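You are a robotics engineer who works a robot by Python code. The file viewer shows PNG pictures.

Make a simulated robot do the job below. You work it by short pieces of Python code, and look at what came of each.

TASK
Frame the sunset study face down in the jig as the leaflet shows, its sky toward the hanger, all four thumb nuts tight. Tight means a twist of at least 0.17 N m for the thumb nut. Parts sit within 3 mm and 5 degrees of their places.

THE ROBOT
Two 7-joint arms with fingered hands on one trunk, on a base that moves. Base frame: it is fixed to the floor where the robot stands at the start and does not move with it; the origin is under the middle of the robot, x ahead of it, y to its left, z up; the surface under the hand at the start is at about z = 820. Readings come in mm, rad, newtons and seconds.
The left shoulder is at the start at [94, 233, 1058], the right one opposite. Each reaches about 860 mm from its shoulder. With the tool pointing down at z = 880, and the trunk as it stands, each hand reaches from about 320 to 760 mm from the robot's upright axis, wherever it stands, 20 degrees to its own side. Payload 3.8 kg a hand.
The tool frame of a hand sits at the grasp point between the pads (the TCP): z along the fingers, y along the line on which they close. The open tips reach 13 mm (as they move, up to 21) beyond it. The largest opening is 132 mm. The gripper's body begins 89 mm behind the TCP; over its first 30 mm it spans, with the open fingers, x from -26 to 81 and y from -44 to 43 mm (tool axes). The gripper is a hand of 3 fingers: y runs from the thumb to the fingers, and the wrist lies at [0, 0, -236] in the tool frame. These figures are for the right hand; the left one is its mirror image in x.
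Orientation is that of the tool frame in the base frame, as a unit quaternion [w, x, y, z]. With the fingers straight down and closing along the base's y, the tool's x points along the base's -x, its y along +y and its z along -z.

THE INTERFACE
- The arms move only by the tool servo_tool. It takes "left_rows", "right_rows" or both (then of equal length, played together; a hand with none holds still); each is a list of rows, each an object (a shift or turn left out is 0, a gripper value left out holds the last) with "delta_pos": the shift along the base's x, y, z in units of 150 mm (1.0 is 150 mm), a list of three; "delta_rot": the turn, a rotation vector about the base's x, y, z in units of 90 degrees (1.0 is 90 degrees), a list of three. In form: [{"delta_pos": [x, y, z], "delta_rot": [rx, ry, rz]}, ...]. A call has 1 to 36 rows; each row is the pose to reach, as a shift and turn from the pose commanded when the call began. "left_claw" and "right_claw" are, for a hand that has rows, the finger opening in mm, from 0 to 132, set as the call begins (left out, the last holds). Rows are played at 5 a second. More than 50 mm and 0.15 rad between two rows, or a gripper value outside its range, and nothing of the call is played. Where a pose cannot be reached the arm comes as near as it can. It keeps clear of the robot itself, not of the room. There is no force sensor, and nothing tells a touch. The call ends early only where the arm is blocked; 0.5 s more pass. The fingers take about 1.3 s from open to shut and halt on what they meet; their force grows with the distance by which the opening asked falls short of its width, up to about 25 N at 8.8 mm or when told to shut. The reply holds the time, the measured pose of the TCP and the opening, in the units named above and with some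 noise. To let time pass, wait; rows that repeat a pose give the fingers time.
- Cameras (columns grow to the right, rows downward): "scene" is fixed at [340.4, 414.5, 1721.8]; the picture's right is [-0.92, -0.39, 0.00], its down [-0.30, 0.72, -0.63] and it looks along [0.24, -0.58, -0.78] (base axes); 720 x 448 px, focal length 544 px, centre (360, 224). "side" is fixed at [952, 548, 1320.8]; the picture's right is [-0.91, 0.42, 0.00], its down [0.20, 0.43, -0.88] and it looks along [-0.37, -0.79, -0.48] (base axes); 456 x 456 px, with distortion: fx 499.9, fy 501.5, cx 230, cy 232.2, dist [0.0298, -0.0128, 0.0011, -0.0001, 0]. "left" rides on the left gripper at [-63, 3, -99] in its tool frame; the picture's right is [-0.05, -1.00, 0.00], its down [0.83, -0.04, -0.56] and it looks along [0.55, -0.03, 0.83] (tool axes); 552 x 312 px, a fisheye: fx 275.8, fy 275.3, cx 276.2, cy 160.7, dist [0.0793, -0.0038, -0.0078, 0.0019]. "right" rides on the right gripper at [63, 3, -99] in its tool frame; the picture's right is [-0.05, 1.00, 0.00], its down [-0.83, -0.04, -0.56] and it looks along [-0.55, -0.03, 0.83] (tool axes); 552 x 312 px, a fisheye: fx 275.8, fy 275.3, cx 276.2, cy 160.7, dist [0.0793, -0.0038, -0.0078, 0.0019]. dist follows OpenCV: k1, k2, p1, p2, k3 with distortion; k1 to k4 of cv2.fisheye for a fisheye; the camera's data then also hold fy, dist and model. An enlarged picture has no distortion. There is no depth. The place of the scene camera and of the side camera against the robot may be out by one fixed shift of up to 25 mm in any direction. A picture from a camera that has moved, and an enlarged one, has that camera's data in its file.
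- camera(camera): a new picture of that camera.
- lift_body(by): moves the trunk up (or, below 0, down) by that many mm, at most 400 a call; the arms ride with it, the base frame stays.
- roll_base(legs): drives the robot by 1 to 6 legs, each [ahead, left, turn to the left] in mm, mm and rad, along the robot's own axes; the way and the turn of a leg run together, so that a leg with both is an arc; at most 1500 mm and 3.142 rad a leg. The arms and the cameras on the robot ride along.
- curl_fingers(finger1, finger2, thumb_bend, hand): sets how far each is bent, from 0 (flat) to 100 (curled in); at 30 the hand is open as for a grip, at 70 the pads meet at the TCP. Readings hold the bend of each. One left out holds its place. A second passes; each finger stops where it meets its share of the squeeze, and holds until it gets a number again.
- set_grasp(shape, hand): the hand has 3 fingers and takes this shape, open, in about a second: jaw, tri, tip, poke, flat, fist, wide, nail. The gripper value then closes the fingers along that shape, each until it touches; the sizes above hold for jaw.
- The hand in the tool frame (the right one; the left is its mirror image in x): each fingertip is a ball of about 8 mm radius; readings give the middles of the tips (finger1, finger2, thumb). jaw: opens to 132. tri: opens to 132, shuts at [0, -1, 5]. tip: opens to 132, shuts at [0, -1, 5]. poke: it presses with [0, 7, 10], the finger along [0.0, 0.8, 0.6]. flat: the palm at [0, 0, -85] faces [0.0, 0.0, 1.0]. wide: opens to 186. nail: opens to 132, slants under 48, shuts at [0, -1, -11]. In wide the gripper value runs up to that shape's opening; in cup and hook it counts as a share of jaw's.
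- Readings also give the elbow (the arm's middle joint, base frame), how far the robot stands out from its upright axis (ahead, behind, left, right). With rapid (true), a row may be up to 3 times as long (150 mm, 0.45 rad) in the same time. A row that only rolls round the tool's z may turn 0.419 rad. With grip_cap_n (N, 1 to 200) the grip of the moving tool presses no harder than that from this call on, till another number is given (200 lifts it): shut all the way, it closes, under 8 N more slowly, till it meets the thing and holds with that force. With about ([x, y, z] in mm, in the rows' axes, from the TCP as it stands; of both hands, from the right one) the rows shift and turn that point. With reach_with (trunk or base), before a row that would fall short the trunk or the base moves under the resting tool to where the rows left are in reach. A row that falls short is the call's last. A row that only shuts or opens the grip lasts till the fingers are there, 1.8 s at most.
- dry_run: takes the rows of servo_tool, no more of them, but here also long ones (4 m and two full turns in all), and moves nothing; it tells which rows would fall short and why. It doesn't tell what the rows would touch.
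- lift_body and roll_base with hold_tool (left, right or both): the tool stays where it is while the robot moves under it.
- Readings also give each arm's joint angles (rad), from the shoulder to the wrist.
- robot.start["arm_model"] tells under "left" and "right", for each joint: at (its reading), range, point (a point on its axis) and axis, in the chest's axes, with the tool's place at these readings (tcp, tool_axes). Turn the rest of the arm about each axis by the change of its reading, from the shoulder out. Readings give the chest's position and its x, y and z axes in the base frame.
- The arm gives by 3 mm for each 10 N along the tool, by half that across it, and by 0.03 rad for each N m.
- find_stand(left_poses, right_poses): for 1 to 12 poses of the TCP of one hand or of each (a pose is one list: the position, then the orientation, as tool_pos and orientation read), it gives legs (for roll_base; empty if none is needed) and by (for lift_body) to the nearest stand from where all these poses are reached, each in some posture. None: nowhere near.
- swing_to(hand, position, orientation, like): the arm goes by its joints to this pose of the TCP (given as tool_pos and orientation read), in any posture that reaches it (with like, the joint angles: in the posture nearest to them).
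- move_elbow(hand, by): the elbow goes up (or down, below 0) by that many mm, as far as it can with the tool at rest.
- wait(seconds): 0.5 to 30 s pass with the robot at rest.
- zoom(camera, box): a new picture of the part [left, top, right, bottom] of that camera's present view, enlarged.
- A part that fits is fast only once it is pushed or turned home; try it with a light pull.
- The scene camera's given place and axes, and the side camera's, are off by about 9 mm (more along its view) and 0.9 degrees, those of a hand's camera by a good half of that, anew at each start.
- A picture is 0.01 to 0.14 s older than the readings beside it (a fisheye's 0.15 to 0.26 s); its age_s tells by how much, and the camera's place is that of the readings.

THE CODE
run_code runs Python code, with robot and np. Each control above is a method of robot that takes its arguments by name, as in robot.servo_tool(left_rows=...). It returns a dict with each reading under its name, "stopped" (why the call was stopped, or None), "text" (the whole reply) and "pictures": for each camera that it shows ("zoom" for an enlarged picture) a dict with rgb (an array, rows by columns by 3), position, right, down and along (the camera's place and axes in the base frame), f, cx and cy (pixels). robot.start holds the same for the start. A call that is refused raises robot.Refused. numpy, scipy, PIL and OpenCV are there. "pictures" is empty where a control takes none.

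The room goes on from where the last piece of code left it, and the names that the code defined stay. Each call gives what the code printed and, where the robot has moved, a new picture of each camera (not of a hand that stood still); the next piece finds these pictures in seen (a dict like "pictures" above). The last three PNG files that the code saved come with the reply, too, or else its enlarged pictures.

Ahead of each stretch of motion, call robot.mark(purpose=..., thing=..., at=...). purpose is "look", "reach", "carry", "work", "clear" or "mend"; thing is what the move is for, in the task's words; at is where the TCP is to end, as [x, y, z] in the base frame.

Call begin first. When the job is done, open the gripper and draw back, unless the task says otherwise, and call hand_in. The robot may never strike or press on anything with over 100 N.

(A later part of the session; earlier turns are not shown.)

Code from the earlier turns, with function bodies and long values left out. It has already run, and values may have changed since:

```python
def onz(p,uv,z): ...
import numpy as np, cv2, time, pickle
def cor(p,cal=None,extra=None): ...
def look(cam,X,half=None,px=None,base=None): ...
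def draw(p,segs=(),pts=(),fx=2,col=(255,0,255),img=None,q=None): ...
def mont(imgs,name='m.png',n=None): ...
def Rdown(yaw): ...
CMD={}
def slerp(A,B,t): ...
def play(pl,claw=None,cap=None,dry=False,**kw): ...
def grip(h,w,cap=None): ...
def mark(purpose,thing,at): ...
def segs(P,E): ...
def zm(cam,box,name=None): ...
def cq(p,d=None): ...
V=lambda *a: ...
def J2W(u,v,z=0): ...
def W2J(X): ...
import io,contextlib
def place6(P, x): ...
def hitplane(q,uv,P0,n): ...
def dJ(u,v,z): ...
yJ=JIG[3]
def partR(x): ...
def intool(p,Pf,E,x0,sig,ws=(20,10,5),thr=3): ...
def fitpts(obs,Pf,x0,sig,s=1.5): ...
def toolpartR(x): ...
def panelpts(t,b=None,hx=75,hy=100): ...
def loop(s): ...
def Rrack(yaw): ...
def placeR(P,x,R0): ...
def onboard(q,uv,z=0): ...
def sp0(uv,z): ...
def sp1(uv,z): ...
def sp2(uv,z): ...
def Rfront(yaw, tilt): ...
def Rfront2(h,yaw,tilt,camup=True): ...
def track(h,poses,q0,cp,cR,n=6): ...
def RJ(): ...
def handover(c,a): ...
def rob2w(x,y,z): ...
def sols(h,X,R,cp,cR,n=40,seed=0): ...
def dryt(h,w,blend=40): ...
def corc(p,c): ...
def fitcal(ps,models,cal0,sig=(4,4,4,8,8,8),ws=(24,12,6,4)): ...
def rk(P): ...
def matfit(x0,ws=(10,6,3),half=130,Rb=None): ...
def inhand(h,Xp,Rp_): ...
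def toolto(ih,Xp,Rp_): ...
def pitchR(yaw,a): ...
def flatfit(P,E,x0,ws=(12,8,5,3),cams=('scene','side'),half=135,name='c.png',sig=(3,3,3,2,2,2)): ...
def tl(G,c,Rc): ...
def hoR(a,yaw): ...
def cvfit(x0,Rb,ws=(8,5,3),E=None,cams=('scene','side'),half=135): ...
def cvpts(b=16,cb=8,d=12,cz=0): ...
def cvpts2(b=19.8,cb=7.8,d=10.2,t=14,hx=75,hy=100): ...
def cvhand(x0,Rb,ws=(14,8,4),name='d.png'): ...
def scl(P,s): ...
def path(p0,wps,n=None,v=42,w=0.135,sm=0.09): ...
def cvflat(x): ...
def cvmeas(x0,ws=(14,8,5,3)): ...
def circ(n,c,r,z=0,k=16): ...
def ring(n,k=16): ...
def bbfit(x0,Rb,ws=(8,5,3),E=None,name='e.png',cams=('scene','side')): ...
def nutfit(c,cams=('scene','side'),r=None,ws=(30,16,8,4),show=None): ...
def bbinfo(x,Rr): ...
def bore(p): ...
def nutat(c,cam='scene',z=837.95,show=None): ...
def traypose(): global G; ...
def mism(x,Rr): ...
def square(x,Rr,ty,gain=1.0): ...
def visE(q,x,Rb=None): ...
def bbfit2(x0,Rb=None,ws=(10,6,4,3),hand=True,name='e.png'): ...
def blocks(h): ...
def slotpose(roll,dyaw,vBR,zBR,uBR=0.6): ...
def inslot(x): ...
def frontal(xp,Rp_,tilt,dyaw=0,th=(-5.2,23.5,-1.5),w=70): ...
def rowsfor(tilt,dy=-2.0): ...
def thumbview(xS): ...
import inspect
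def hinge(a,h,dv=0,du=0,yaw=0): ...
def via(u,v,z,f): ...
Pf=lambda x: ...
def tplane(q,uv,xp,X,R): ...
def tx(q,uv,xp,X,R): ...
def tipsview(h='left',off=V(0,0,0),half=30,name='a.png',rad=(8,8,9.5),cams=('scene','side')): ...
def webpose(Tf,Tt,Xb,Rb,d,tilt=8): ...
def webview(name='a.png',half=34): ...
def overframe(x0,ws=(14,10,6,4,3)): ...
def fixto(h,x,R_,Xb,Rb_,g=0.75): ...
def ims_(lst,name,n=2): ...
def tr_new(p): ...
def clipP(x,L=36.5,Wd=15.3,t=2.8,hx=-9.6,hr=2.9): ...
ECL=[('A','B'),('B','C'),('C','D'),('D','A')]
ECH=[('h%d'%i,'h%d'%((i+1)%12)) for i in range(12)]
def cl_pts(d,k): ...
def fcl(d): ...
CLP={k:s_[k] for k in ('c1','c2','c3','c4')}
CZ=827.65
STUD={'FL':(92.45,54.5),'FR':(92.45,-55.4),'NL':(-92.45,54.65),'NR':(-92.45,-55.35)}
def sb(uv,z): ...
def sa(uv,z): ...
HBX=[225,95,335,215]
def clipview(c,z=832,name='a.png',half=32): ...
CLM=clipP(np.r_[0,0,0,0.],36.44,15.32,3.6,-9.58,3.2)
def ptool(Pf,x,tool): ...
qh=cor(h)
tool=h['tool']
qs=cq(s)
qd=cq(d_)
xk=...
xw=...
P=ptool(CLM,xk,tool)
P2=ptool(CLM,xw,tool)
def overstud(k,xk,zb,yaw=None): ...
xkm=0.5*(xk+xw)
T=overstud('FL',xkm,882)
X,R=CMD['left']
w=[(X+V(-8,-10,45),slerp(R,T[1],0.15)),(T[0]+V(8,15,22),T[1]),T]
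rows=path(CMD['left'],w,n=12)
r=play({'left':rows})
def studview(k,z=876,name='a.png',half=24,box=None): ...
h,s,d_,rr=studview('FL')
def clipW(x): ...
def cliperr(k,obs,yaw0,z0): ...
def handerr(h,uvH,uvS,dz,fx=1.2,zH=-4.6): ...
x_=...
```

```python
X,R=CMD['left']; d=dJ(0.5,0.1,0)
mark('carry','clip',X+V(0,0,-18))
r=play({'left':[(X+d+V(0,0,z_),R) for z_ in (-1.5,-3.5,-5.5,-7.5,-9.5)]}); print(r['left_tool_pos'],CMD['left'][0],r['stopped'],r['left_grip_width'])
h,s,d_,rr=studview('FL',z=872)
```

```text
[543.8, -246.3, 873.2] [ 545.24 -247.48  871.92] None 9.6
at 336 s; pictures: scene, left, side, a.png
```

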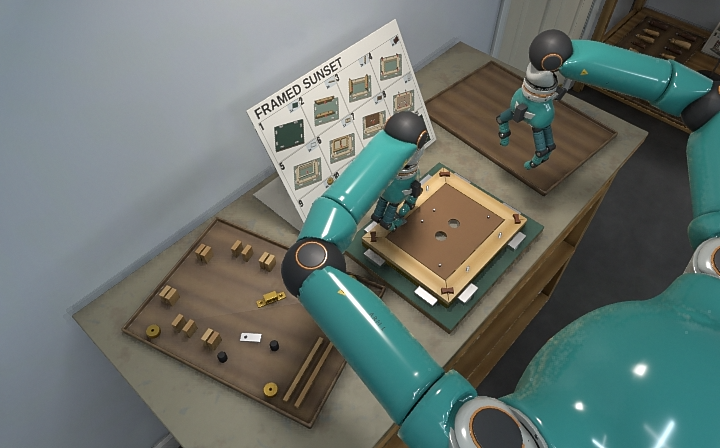

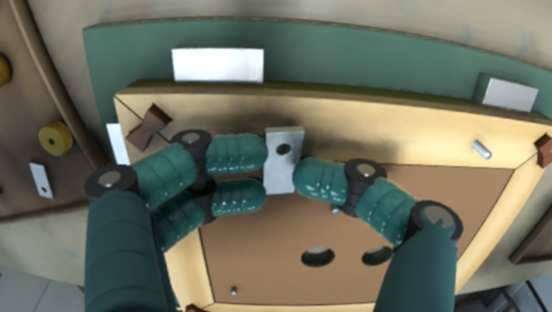

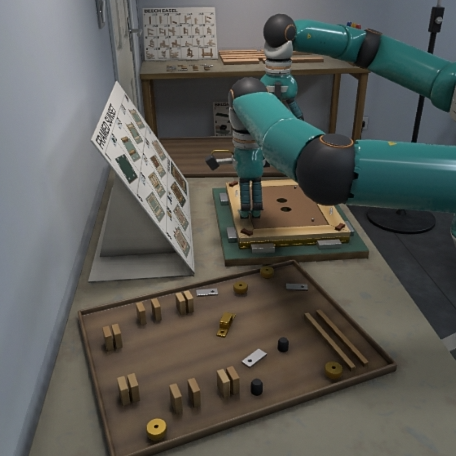

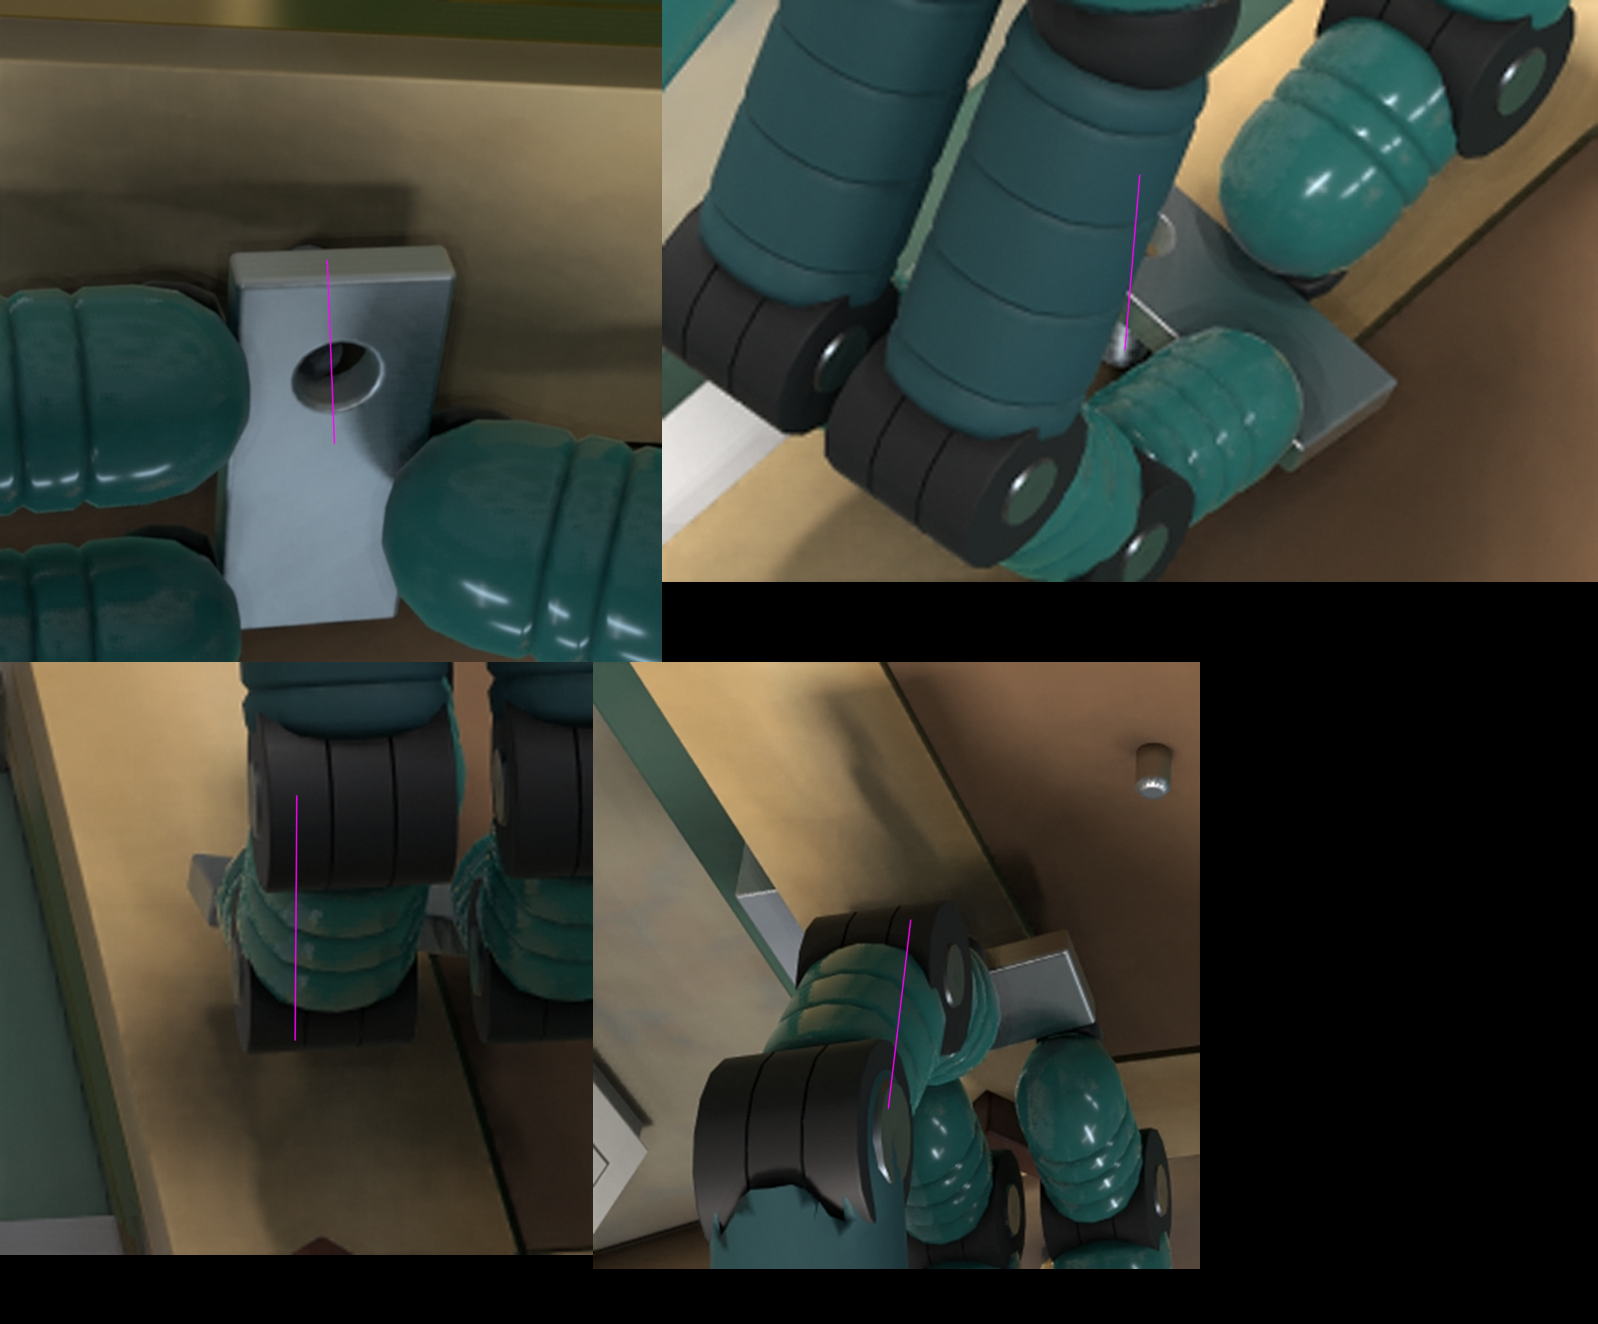

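```python
qh=cor(h); tool=h['tool']
xk2=fitpts([(qh,1.2,(0,0),{'A':(243,287),'D':(451,277),'C':(395,615),'H':(339,375)})],lambda x:ptool(CLM,x,tool),xk,[3,3,2,5,20,20])
u,v=STUD['FL']
x_=fitpts([(cq(s),1.3,(-662,0),{'C':(1395,382),'H':(1150,232)}),(cq(d_),1.3,(0,-662),{'D':(195,855)}),(cq(rr),1.1,(-593,-662),{'C':(1066,952),'B':(1094,1020)})],clipW,np.r_[83,54.5,879,180,0,0.],[5,5,4,5,20,20])
print(np.round(W2J(clipW(x_)['H']),2), np.round(W2J(clipW(x_)['H']-3.6*partR(x_)[:,2]),2),STUD['FL'])
P=ptool(CLM,xk2,tool); Hh=P['H']; nrm=np.cross(P['B']-P['A'],P['D']-P['A']); nrm/=np.linalg.norm(nrm); print(np.round(nrm,2))
S_=onz(qh,np.array((311,271))/1.2,Hh[2]-(W2J(clipW(x_)['H'])[2]-862.75)); print('hand: top hole-stud',np.round(W2J(Hh)-W2J(S_),2),'bottom',np.round(W2J(Hh-3.6*nrm)-W2J(S_),2))
```

```text
fit [  0.73  -1.44  -4.54  -0.2  -10.55   7.24] sd [0.52 0.1  0.79 0.23 0.99 0.56] res [ 0. -0.  0. -0.  0. -0. -1.  0.]
fit [ 83.36  53.12 877.85 175.04  -8.47   6.18] sd [0.15 0.25 0.25 1.07 1.34 0.7 ] res [ 0. -1. -4. -0.  5.  0.  2. -1. -6.  0.]
[ 92.84  52.22 878.88] [ 93.27  52.71 875.34] (92.45, 54.5)
[-0.18 -0.13  0.98]
hand: top hole-stud [-0.21 -1.91 16.13] bottom [ 0.23 -1.25 12.61]
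at 336 s; pictures: none, as the robot has not moved
```

```python
X,R=CMD['left']
seq=[(-0.3,0.8,0.8),(-0.6,1.6,0.8),(-1.0,1.9,0.3),(-0.5,1.7,-0.7),(-0.5,1.3,-2.0),(-0.5,1.4,-3.2)]
r=play({'left':[(X+dJ(*s_),R) for s_ in seq]}); print(r['left_tool_pos'],CMD['left'][0],r['stopped'],r['left_grip_width'])
h,s,d_,rr=studview('FL',z=872)
```

```text
[545.4, -245.2, 867.5] [ 545.24 -245.99  868.72] None 9.3
at 338 s; pictures: scene, left, side, a.png
```

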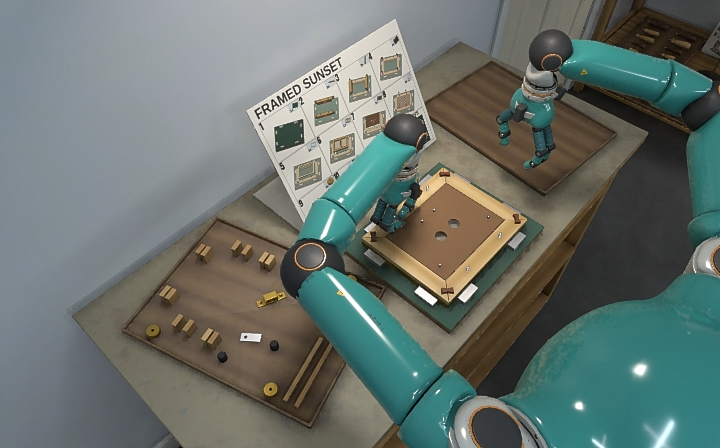

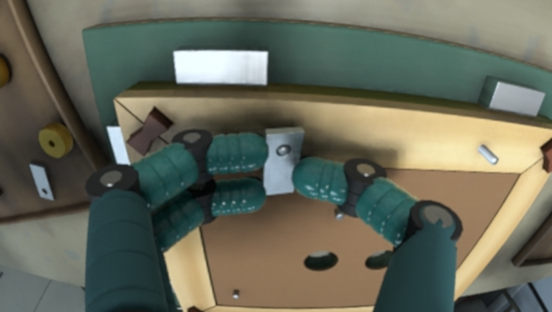

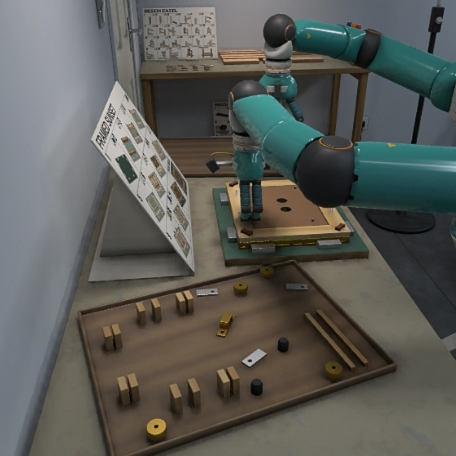

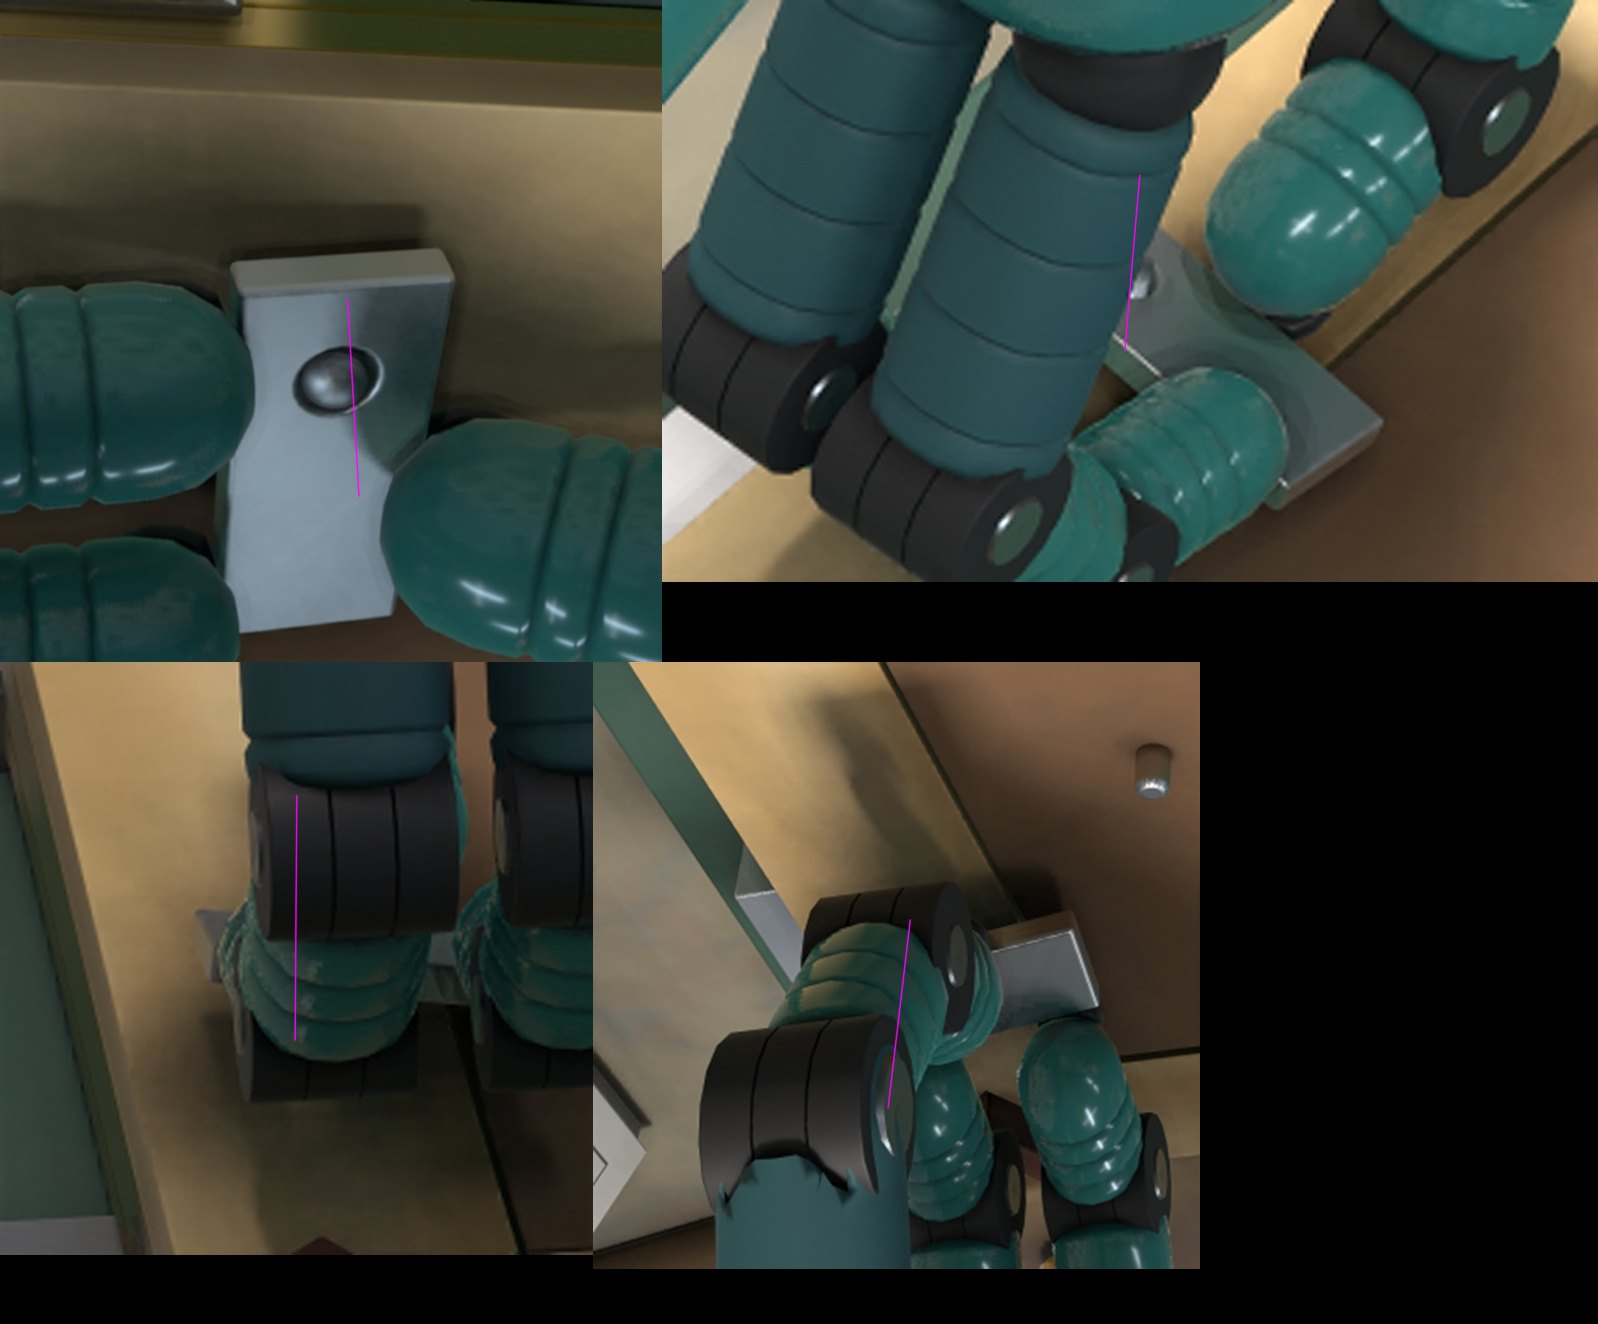

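```python
X,R=CMD['left']
r=play({'left':[(X+dJ(-0.3,0,z_),R) for z_ in (-2,-4.2,-6.0)]}); print(r['left_tool_pos'],CMD['left'][0],r['stopped'],r['left_grip_width'])
h0=zm('left',[235,85,330,200])
mark('clear','clip',CMD['left'][0]+V(0,0,25))
r=grip('left',25,10); print(r['left_grip_width'],r['left_fingertips'])
h,s,d_,rr=studview('FL',z=868); mont([draw(h0,[],fx=1.2)],'b.png',n=1)
```

```text
[543.7, -244.3, 862.5] [ 544.96 -245.89  862.72] None 9.3
23.1 [[-11.4, 19.9, -10.4], [12.9, 20.1, -12.1], [-0.1, -22.1, -12.4]]
at 340 s; pictures: scene, left, side, a.png, b.png
```

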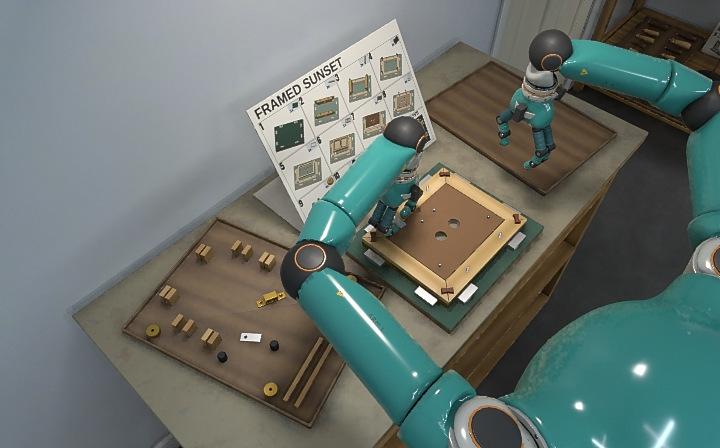

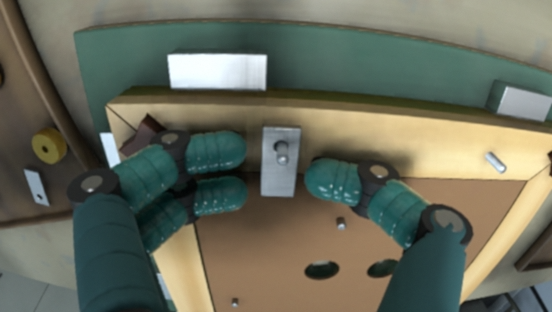

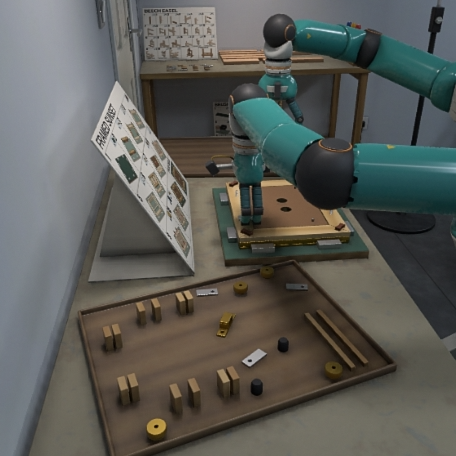

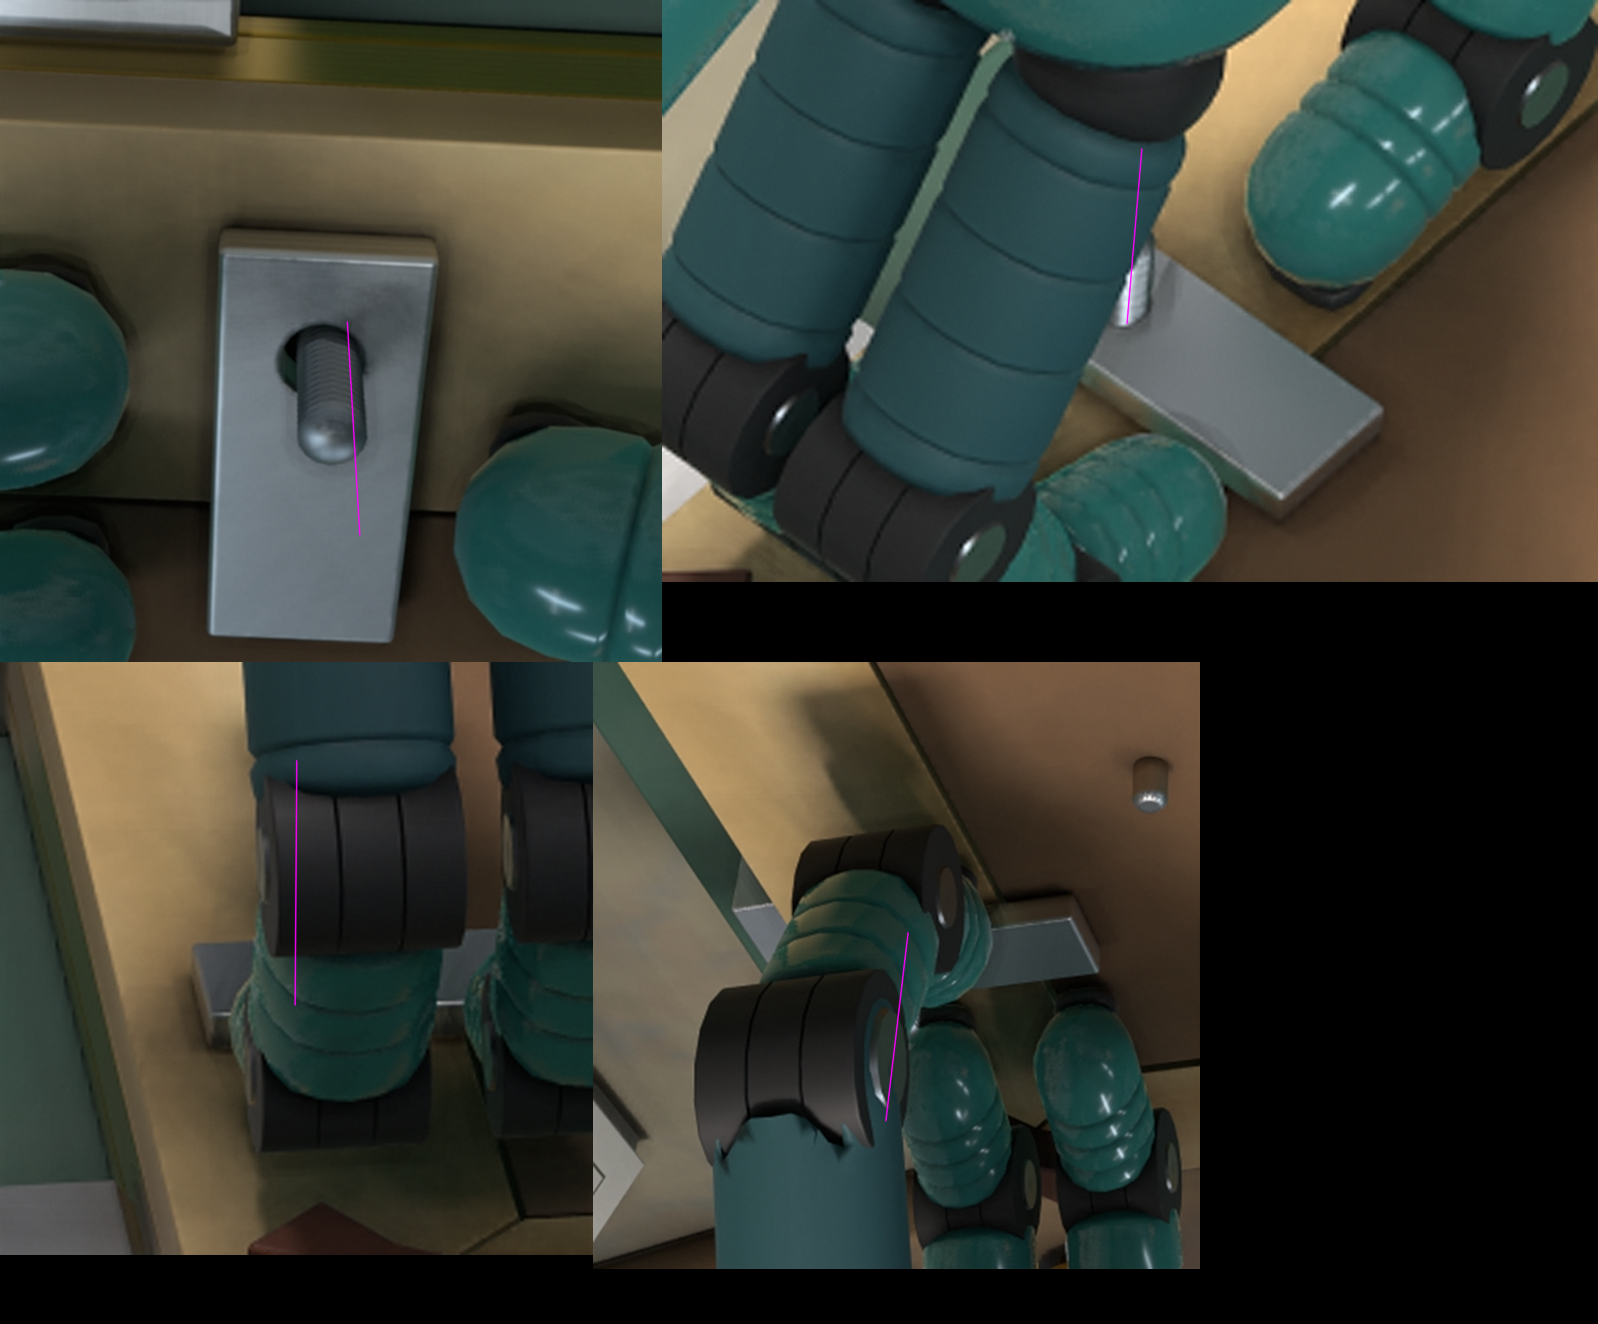

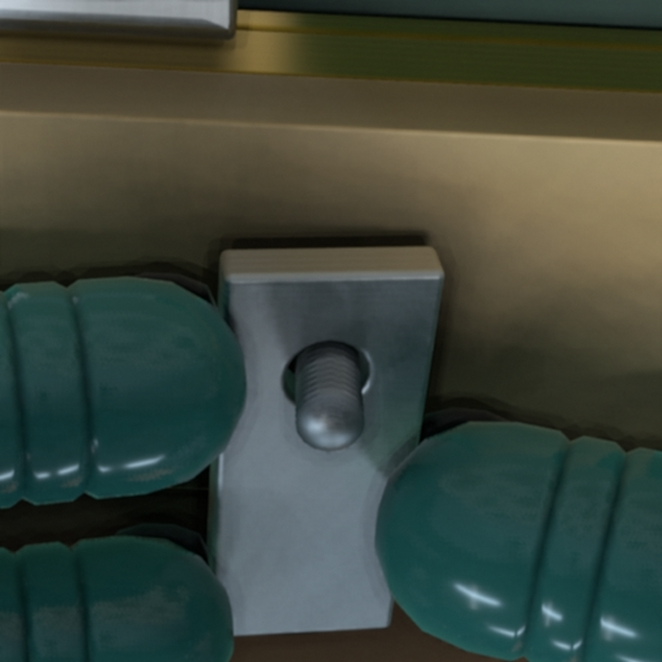

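```python
def reachclip(c,yh,claw=25):
    X,R=CMD['left']; Rc=Rdown(yh); G_=V(c[0],c[1],829.5); d=(G_-X); d[2]=0; d/=np.linalg.norm(d)
    w=[(X+V(0,0,30),R),(X+d*35+V(0,0,42),slerp(R,Rc,0.12)),(G_-d*30+V(0,0,55),Rc),(G_+V(0,0,25),Rc),(G_,Rc)]
    rows=path(CMD['left'],w); rows=path(CMD['left'],w,n=len(rows)+2)
    with contextlib.redirect_stdout(io.StringIO()): rr=play({'left':rows},dry=True)
    if 'every row' not in rr['text']: print(rr['text'][:300]); return
    mark('reach','clip',V(c[0],c[1],822)); r=play({'left':rows},{'left':claw}); print(len(rows),r['left_tool_pos'],r['left_grip_width'],r['stopped']); return r
def clipinhand(x0,sig=(3,3,1,3,1,1),name='a.png',ws=(30,20,12,6,4)):
    h=zm('left',HBX); x,P,q=intool(h,CLM,ECL,x0,sig,ws=ws,thr=2); mont([draw(h,segs(P,ECL+ECH),q=q,fx=1.2)],name,n=1); return x,h
c=CLP['c1']; r=reachclip(c,c[2]+180)
xg,h=clipinhand([0,0,r['left_tool_pos'][2]-CZ,0,0,0],(3,3,1.2,3,.3,.3))
```

```text
15 [702.9, 83.9, 830.0] 23.5 None
fit [-0.39  0.04  1.33 -0.29 -0.12  0.09] sd [0.23 0.07 0.39 0.25 0.28 0.28] n [4] med 0.24
at 343 s; pictures: scene, left, side, a.png
```

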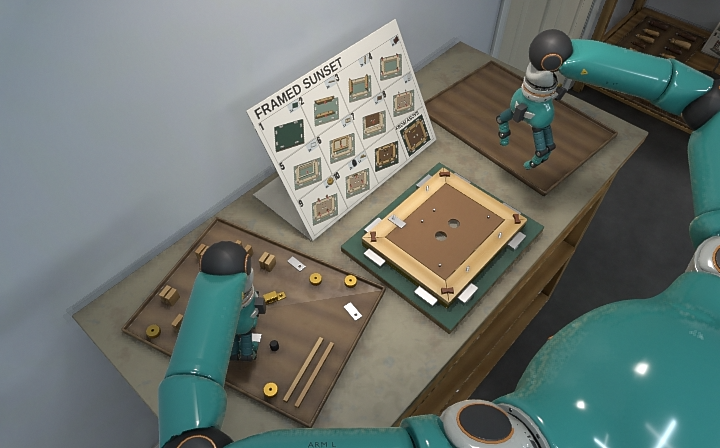

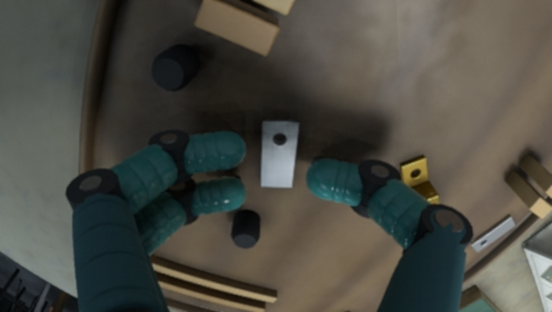

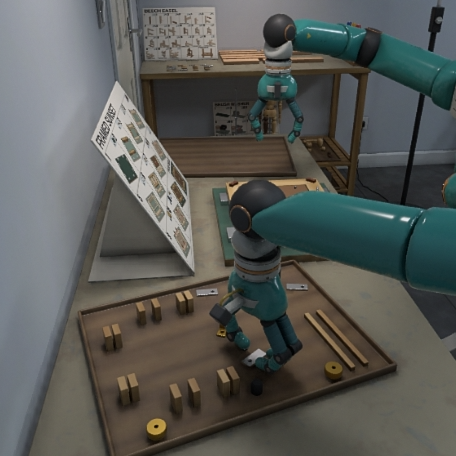

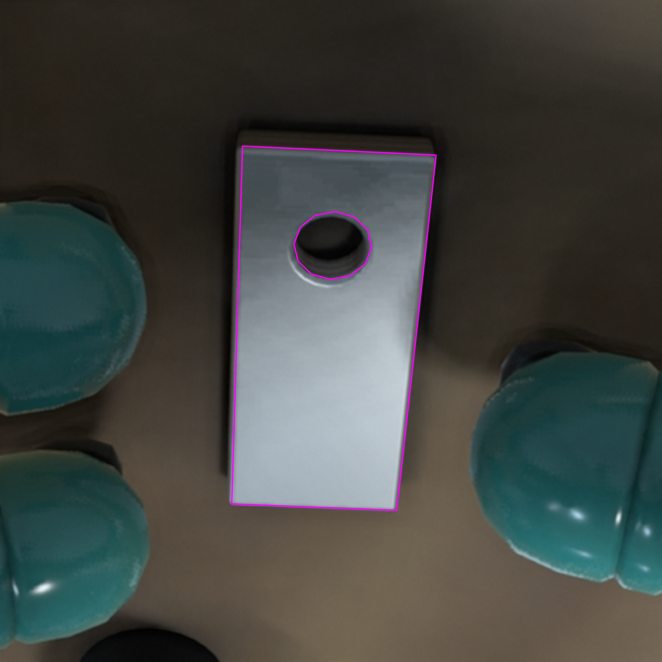

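```python
def takeclip(xg,zf=822.0):
    X,R=CMD['left']; d=R@V(0.6*xg[0],0.6*(xg[1]+0.2),0)
    r=play({'left':[(V(X[0]+d[0],X[1]+d[1],z_),R) for z_ in (826.2,823.3,zf)]})
    r=grip('left',0,5)
    for i in range(3):
        if r['left_grip_width']<12.2: break
        r=play({'left':[CMD['left']]*1})
    print(r['left_tool_pos'],r['left_grip_width']); return r
def carryclip(k,xk,zb=879.3):
    T=overstud(k,xk,zb); X,R=CMD['left']; d=T[0]-X; d[2]=0; d/=np.linalg.norm(d)
    mark('carry','clip',T[0]-V(0,0,16))
    w=[(X+V(0,0,40),R),(X+d*40+V(0,0,78),slerp(R,T[1],0.2)),(T[0]-d*25+V(0,0,22),T[1]),(T[0]+V(0,0,8),T[1]),T]
    rows=path((X+V(0,0,16),R),w); rows=[(X+V(0,0,3),R),(X+V(0,0,9),R),(X+V(0,0,16),R)]+path((X+V(0,0,16),R),w,n=len(rows)+2)
    with contextlib.redirect_stdout(io.StringIO()): rr=play({'left':rows},dry=True)
    if 'every row' not in rr['text']: print(rr['text'][:300]); return
    r=play({'left':rows}); print(len(rows),r['left_tool_pos'],T[0],r['left_grip_width'],r['stopped'],r['left_joint angles']); return r
r=takeclip(xg)
if 6<r['left_grip_width']<13:
    r=carryclip('FR',np.r_[0.3,-0.5,-4.4,0,0,0.])
    h,s,d_,rr=studview('FR')
```

```text
[702.3, 83.7, 823.7] 11.8
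20 [505.9, -351.3, 877.7] [ 507.58 -350.9   878.5 ] 10.6 None [2.161, 0.304, -1.253, 0.845, -1.552, 1.658, -0.29]
at 350 s; pictures: scene, left, side, a.png
```

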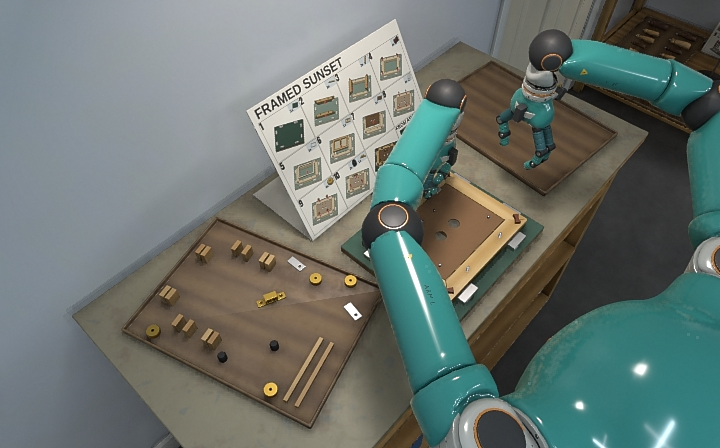

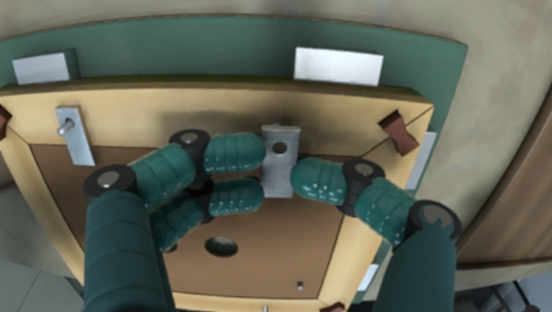

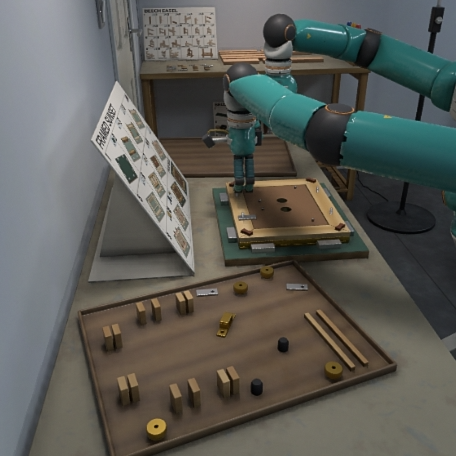

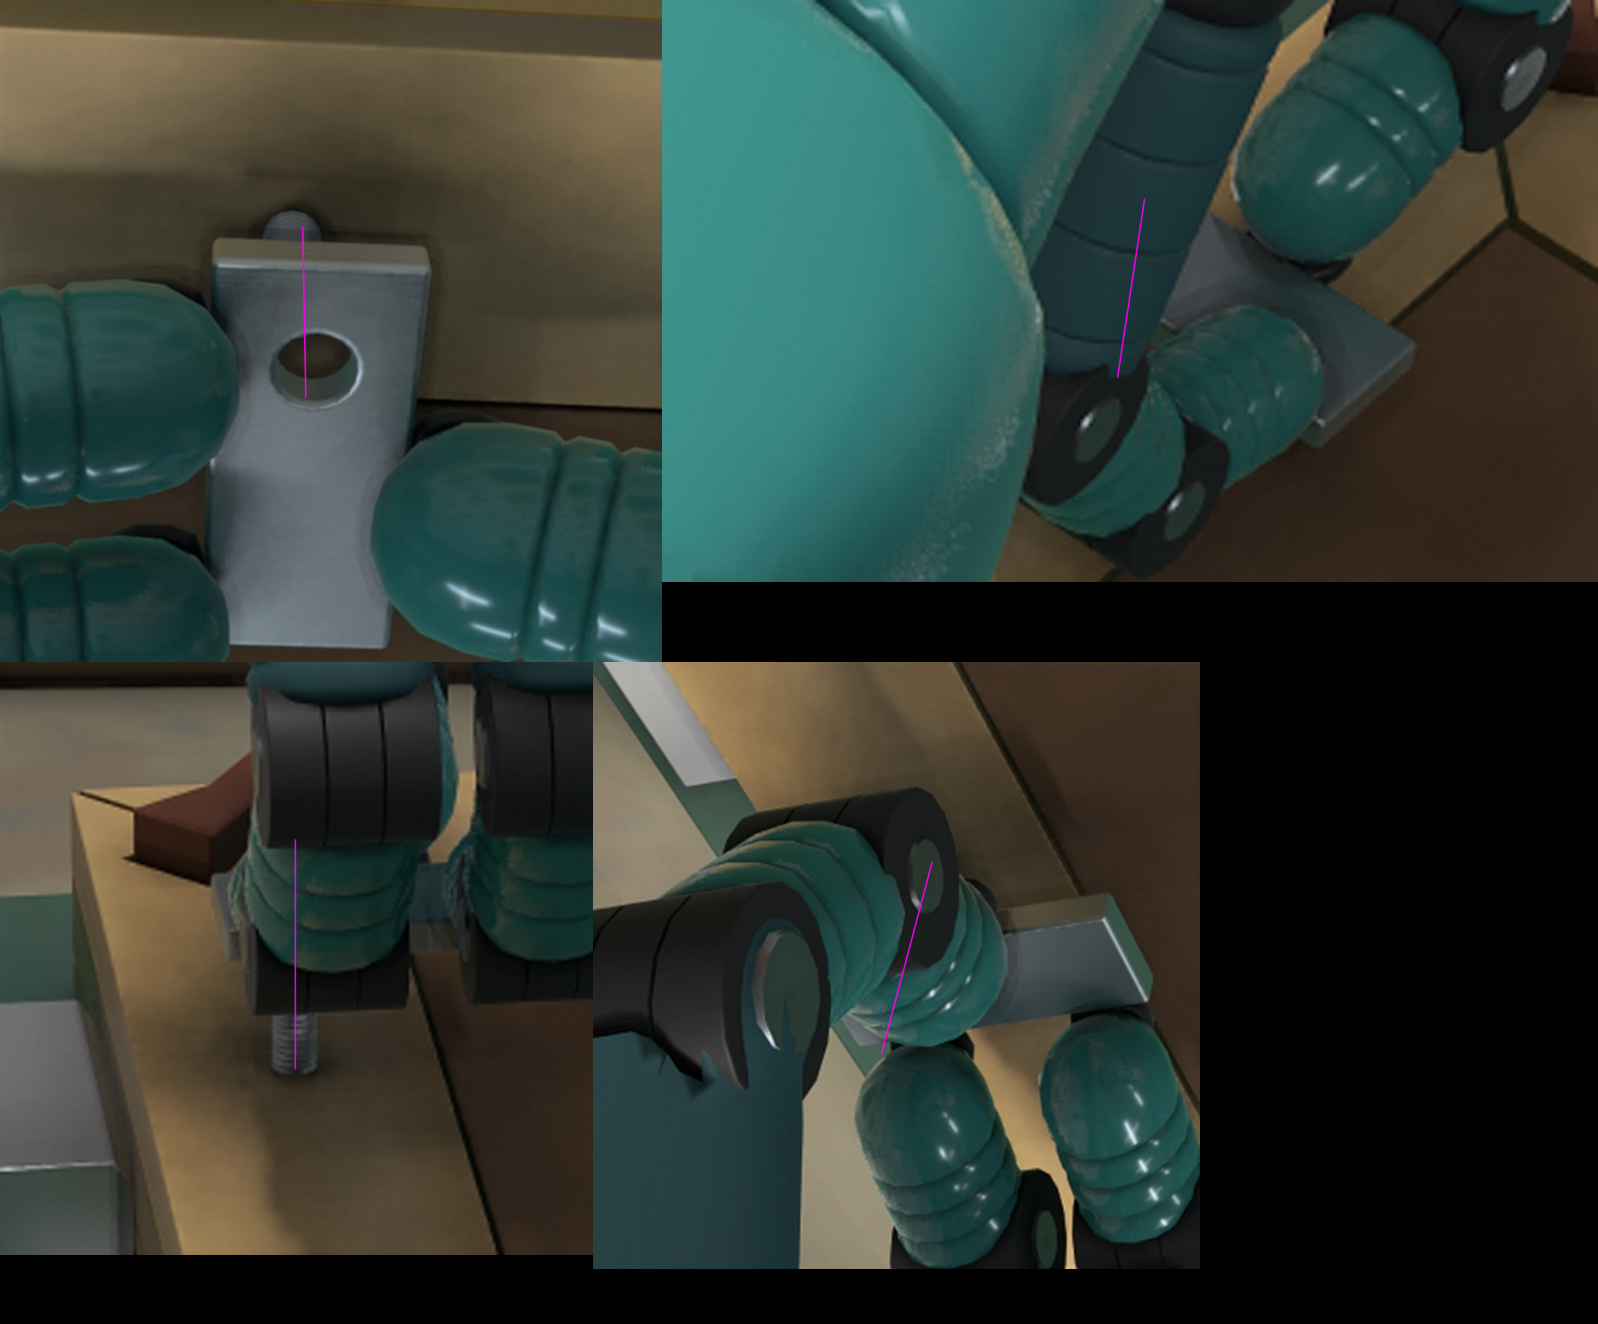

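```python
x_,e=cliperr('FR',[(cq(s),1.3,(-662,0),{'C':(1413,342),'B':(1318,421)}),(cq(d_),1.3,(0,-662),{'D':(211,874),'A':(229,931)}),(cq(rr),1.1,(-593,-662),{'C':(1104,918),'B':(1147,1000)})],180,882)
e2=handerr(h,(316,368),(292,236),x_[2]-862.75,zH=-4.9)
```

```text
fit [ 82.06 -56.61 882.67 179.35  -0.31  -0.79] sd [0.1  0.21 0.12 0.58 0.55 0.38] res [-0.  0.  1.  2.  4.  0.  0. -0. -4.  1. -5. -0.]
hole-stud [-0.81 -1.31] top z 882.54
hand: hole-stud [-0.97 -1.84]
at 350 s; pictures: none, as the robot has not moved
```

```python
def feelon(e,gap,g=0.8,depth=3.6,rad=0.55):
    X,R=CMD['left']; d=-g*np.array([e[0],e[1],0.])
    seq=[(0,0,-0.4*gap),(0,0,-gap-0.6),(rad,0,-gap-0.35*depth),(0,rad,-gap-0.5*depth),(-rad,0,-gap-0.65*depth),(0,-rad*0.6,-gap-0.8*depth),(0,0,-gap-depth)]
    r=play({'left':[(X+dJ(*(d+np.array(s_))),R) for s_ in seq]}); print(r['left_tool_pos'],CMD['left'][0],r['stopped'],r['left_grip_width']); return r
r=feelon((-0.9,-1.55),1.6)
h,s,d_,rr=studview('FR',z=874)
```

```text
[508.8, -350.1, 872.7] [ 508.67 -349.97  873.3 ] None 10.6
at 352 s; pictures: scene, left, side, a.png
```

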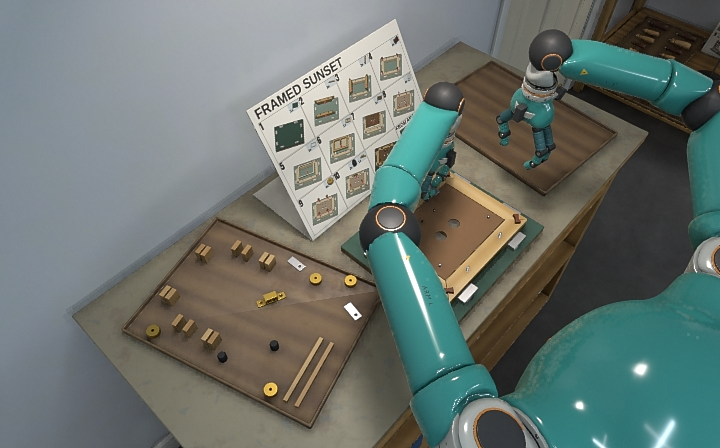

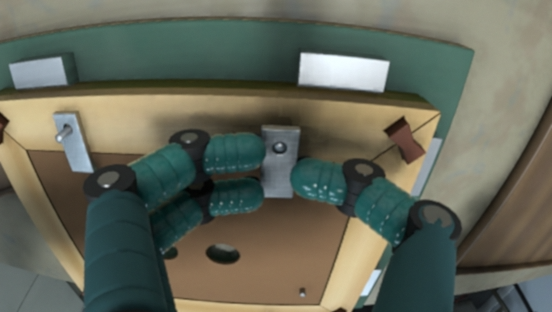

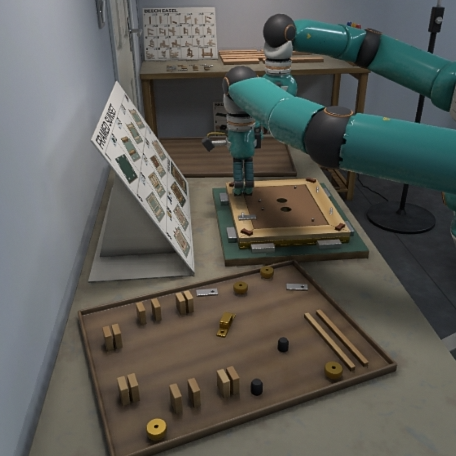

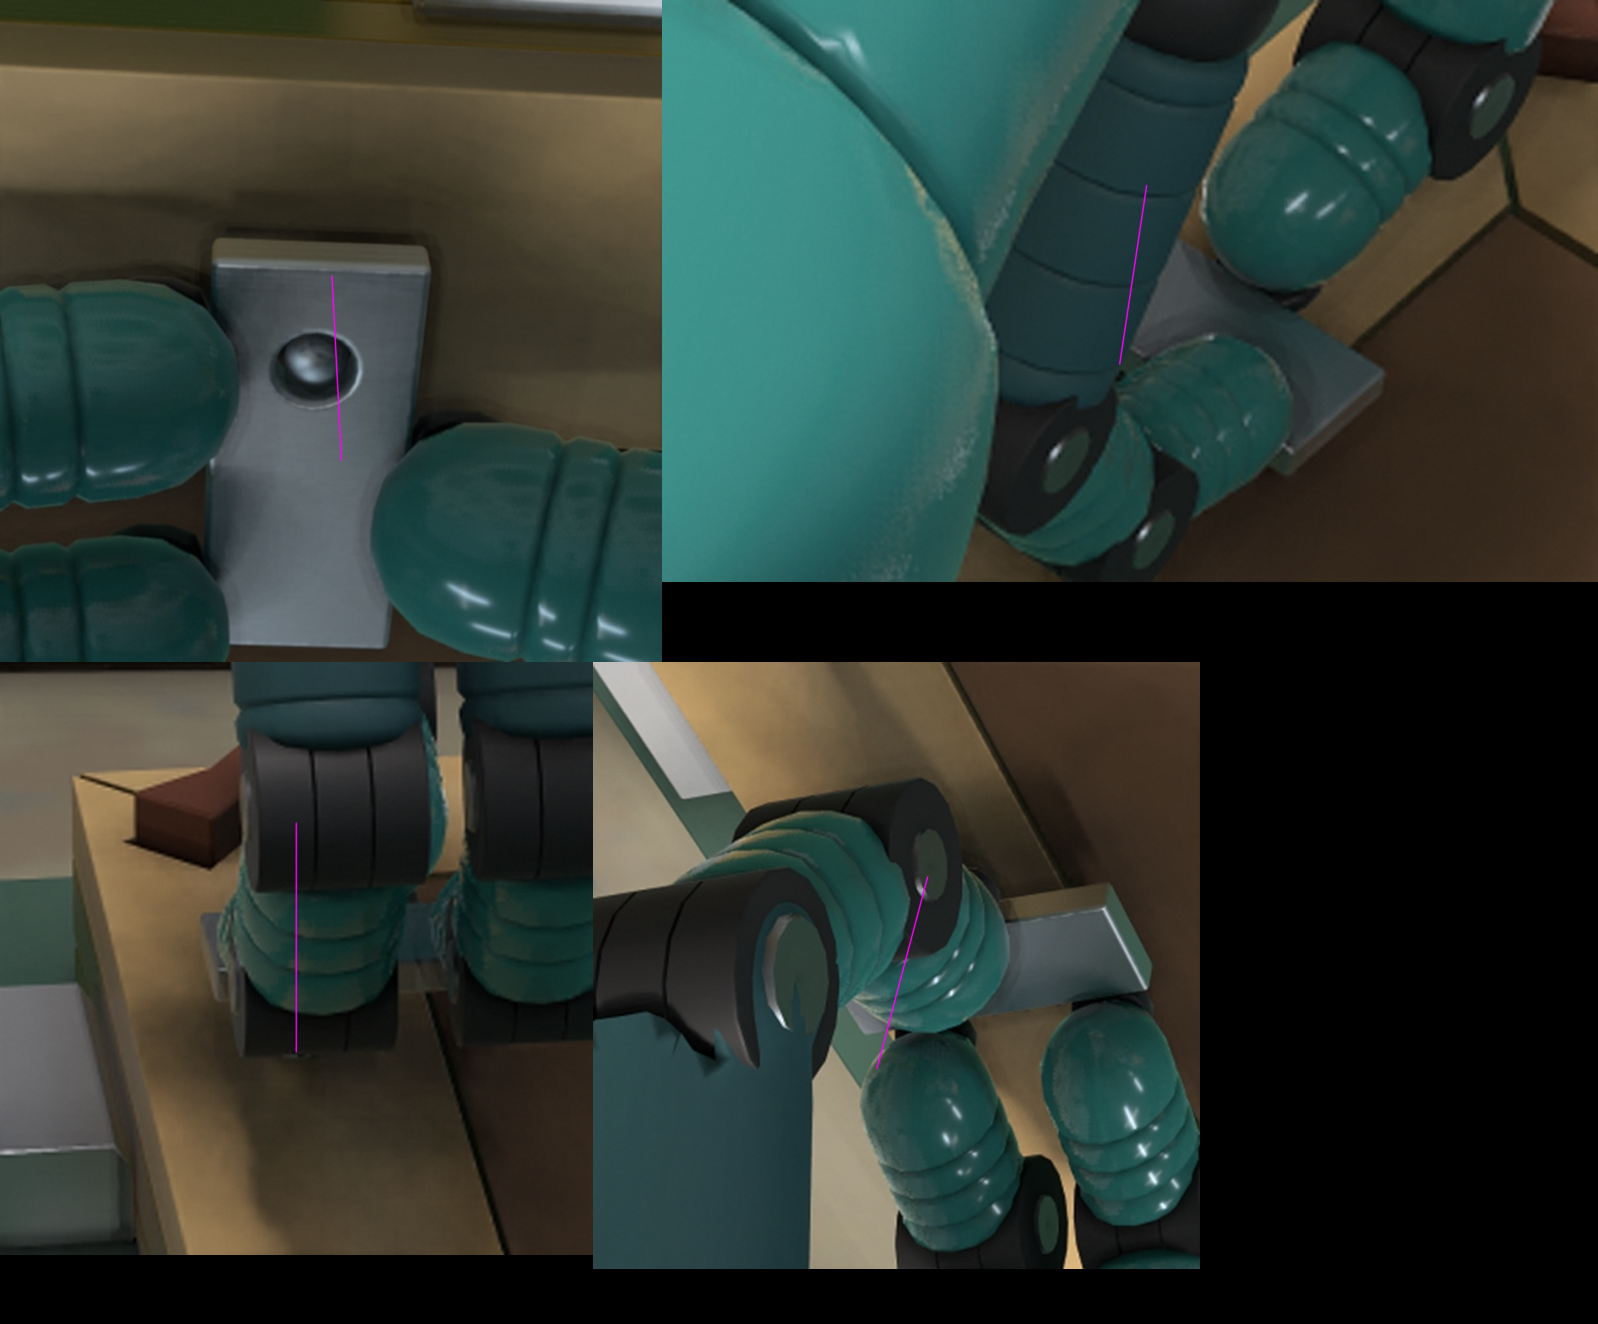

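```python
def setclip(k,zf=862.4):
    X,R=CMD['left']; n=max(2,int(np.ceil((X[2]-zf)/3.2)))
    r=play({'left':[(V(X[0],X[1],X[2]+(zf-X[2])*t),R) for t in np.linspace(0,1,n+1)[1:]]}); print(r['left_tool_pos'],r['stopped'],r['left_grip_width'])
    mark('clear','clip',CMD['left'][0]+V(0,0,30))
    r=grip('left',25,10); h=zm('left',[215,85,345,215]); return h
h1=setclip('FR'); mont([draw(h1,[],fx=1.2)],'b.png',n=1)
c=CLP['c4']; r=reachclip(c,c[2])
xg,h=clipinhand([0,0,r['left_tool_pos'][2]-CZ,180,0,0],(3,3,1.2,3,.3,.3))
```

```text
[506.9, -350.5, 862.3] None 10.6
14 [551.8, -40.1, 829.6] 24.2 None
fit [  1.04   1.26   3.11 179.38   0.01   0.16] sd [0.21 0.05 0.34 0.17 0.27 0.26] n [4] med 0.15
at 357 s; pictures: scene, left, side, b.png, a.png
```

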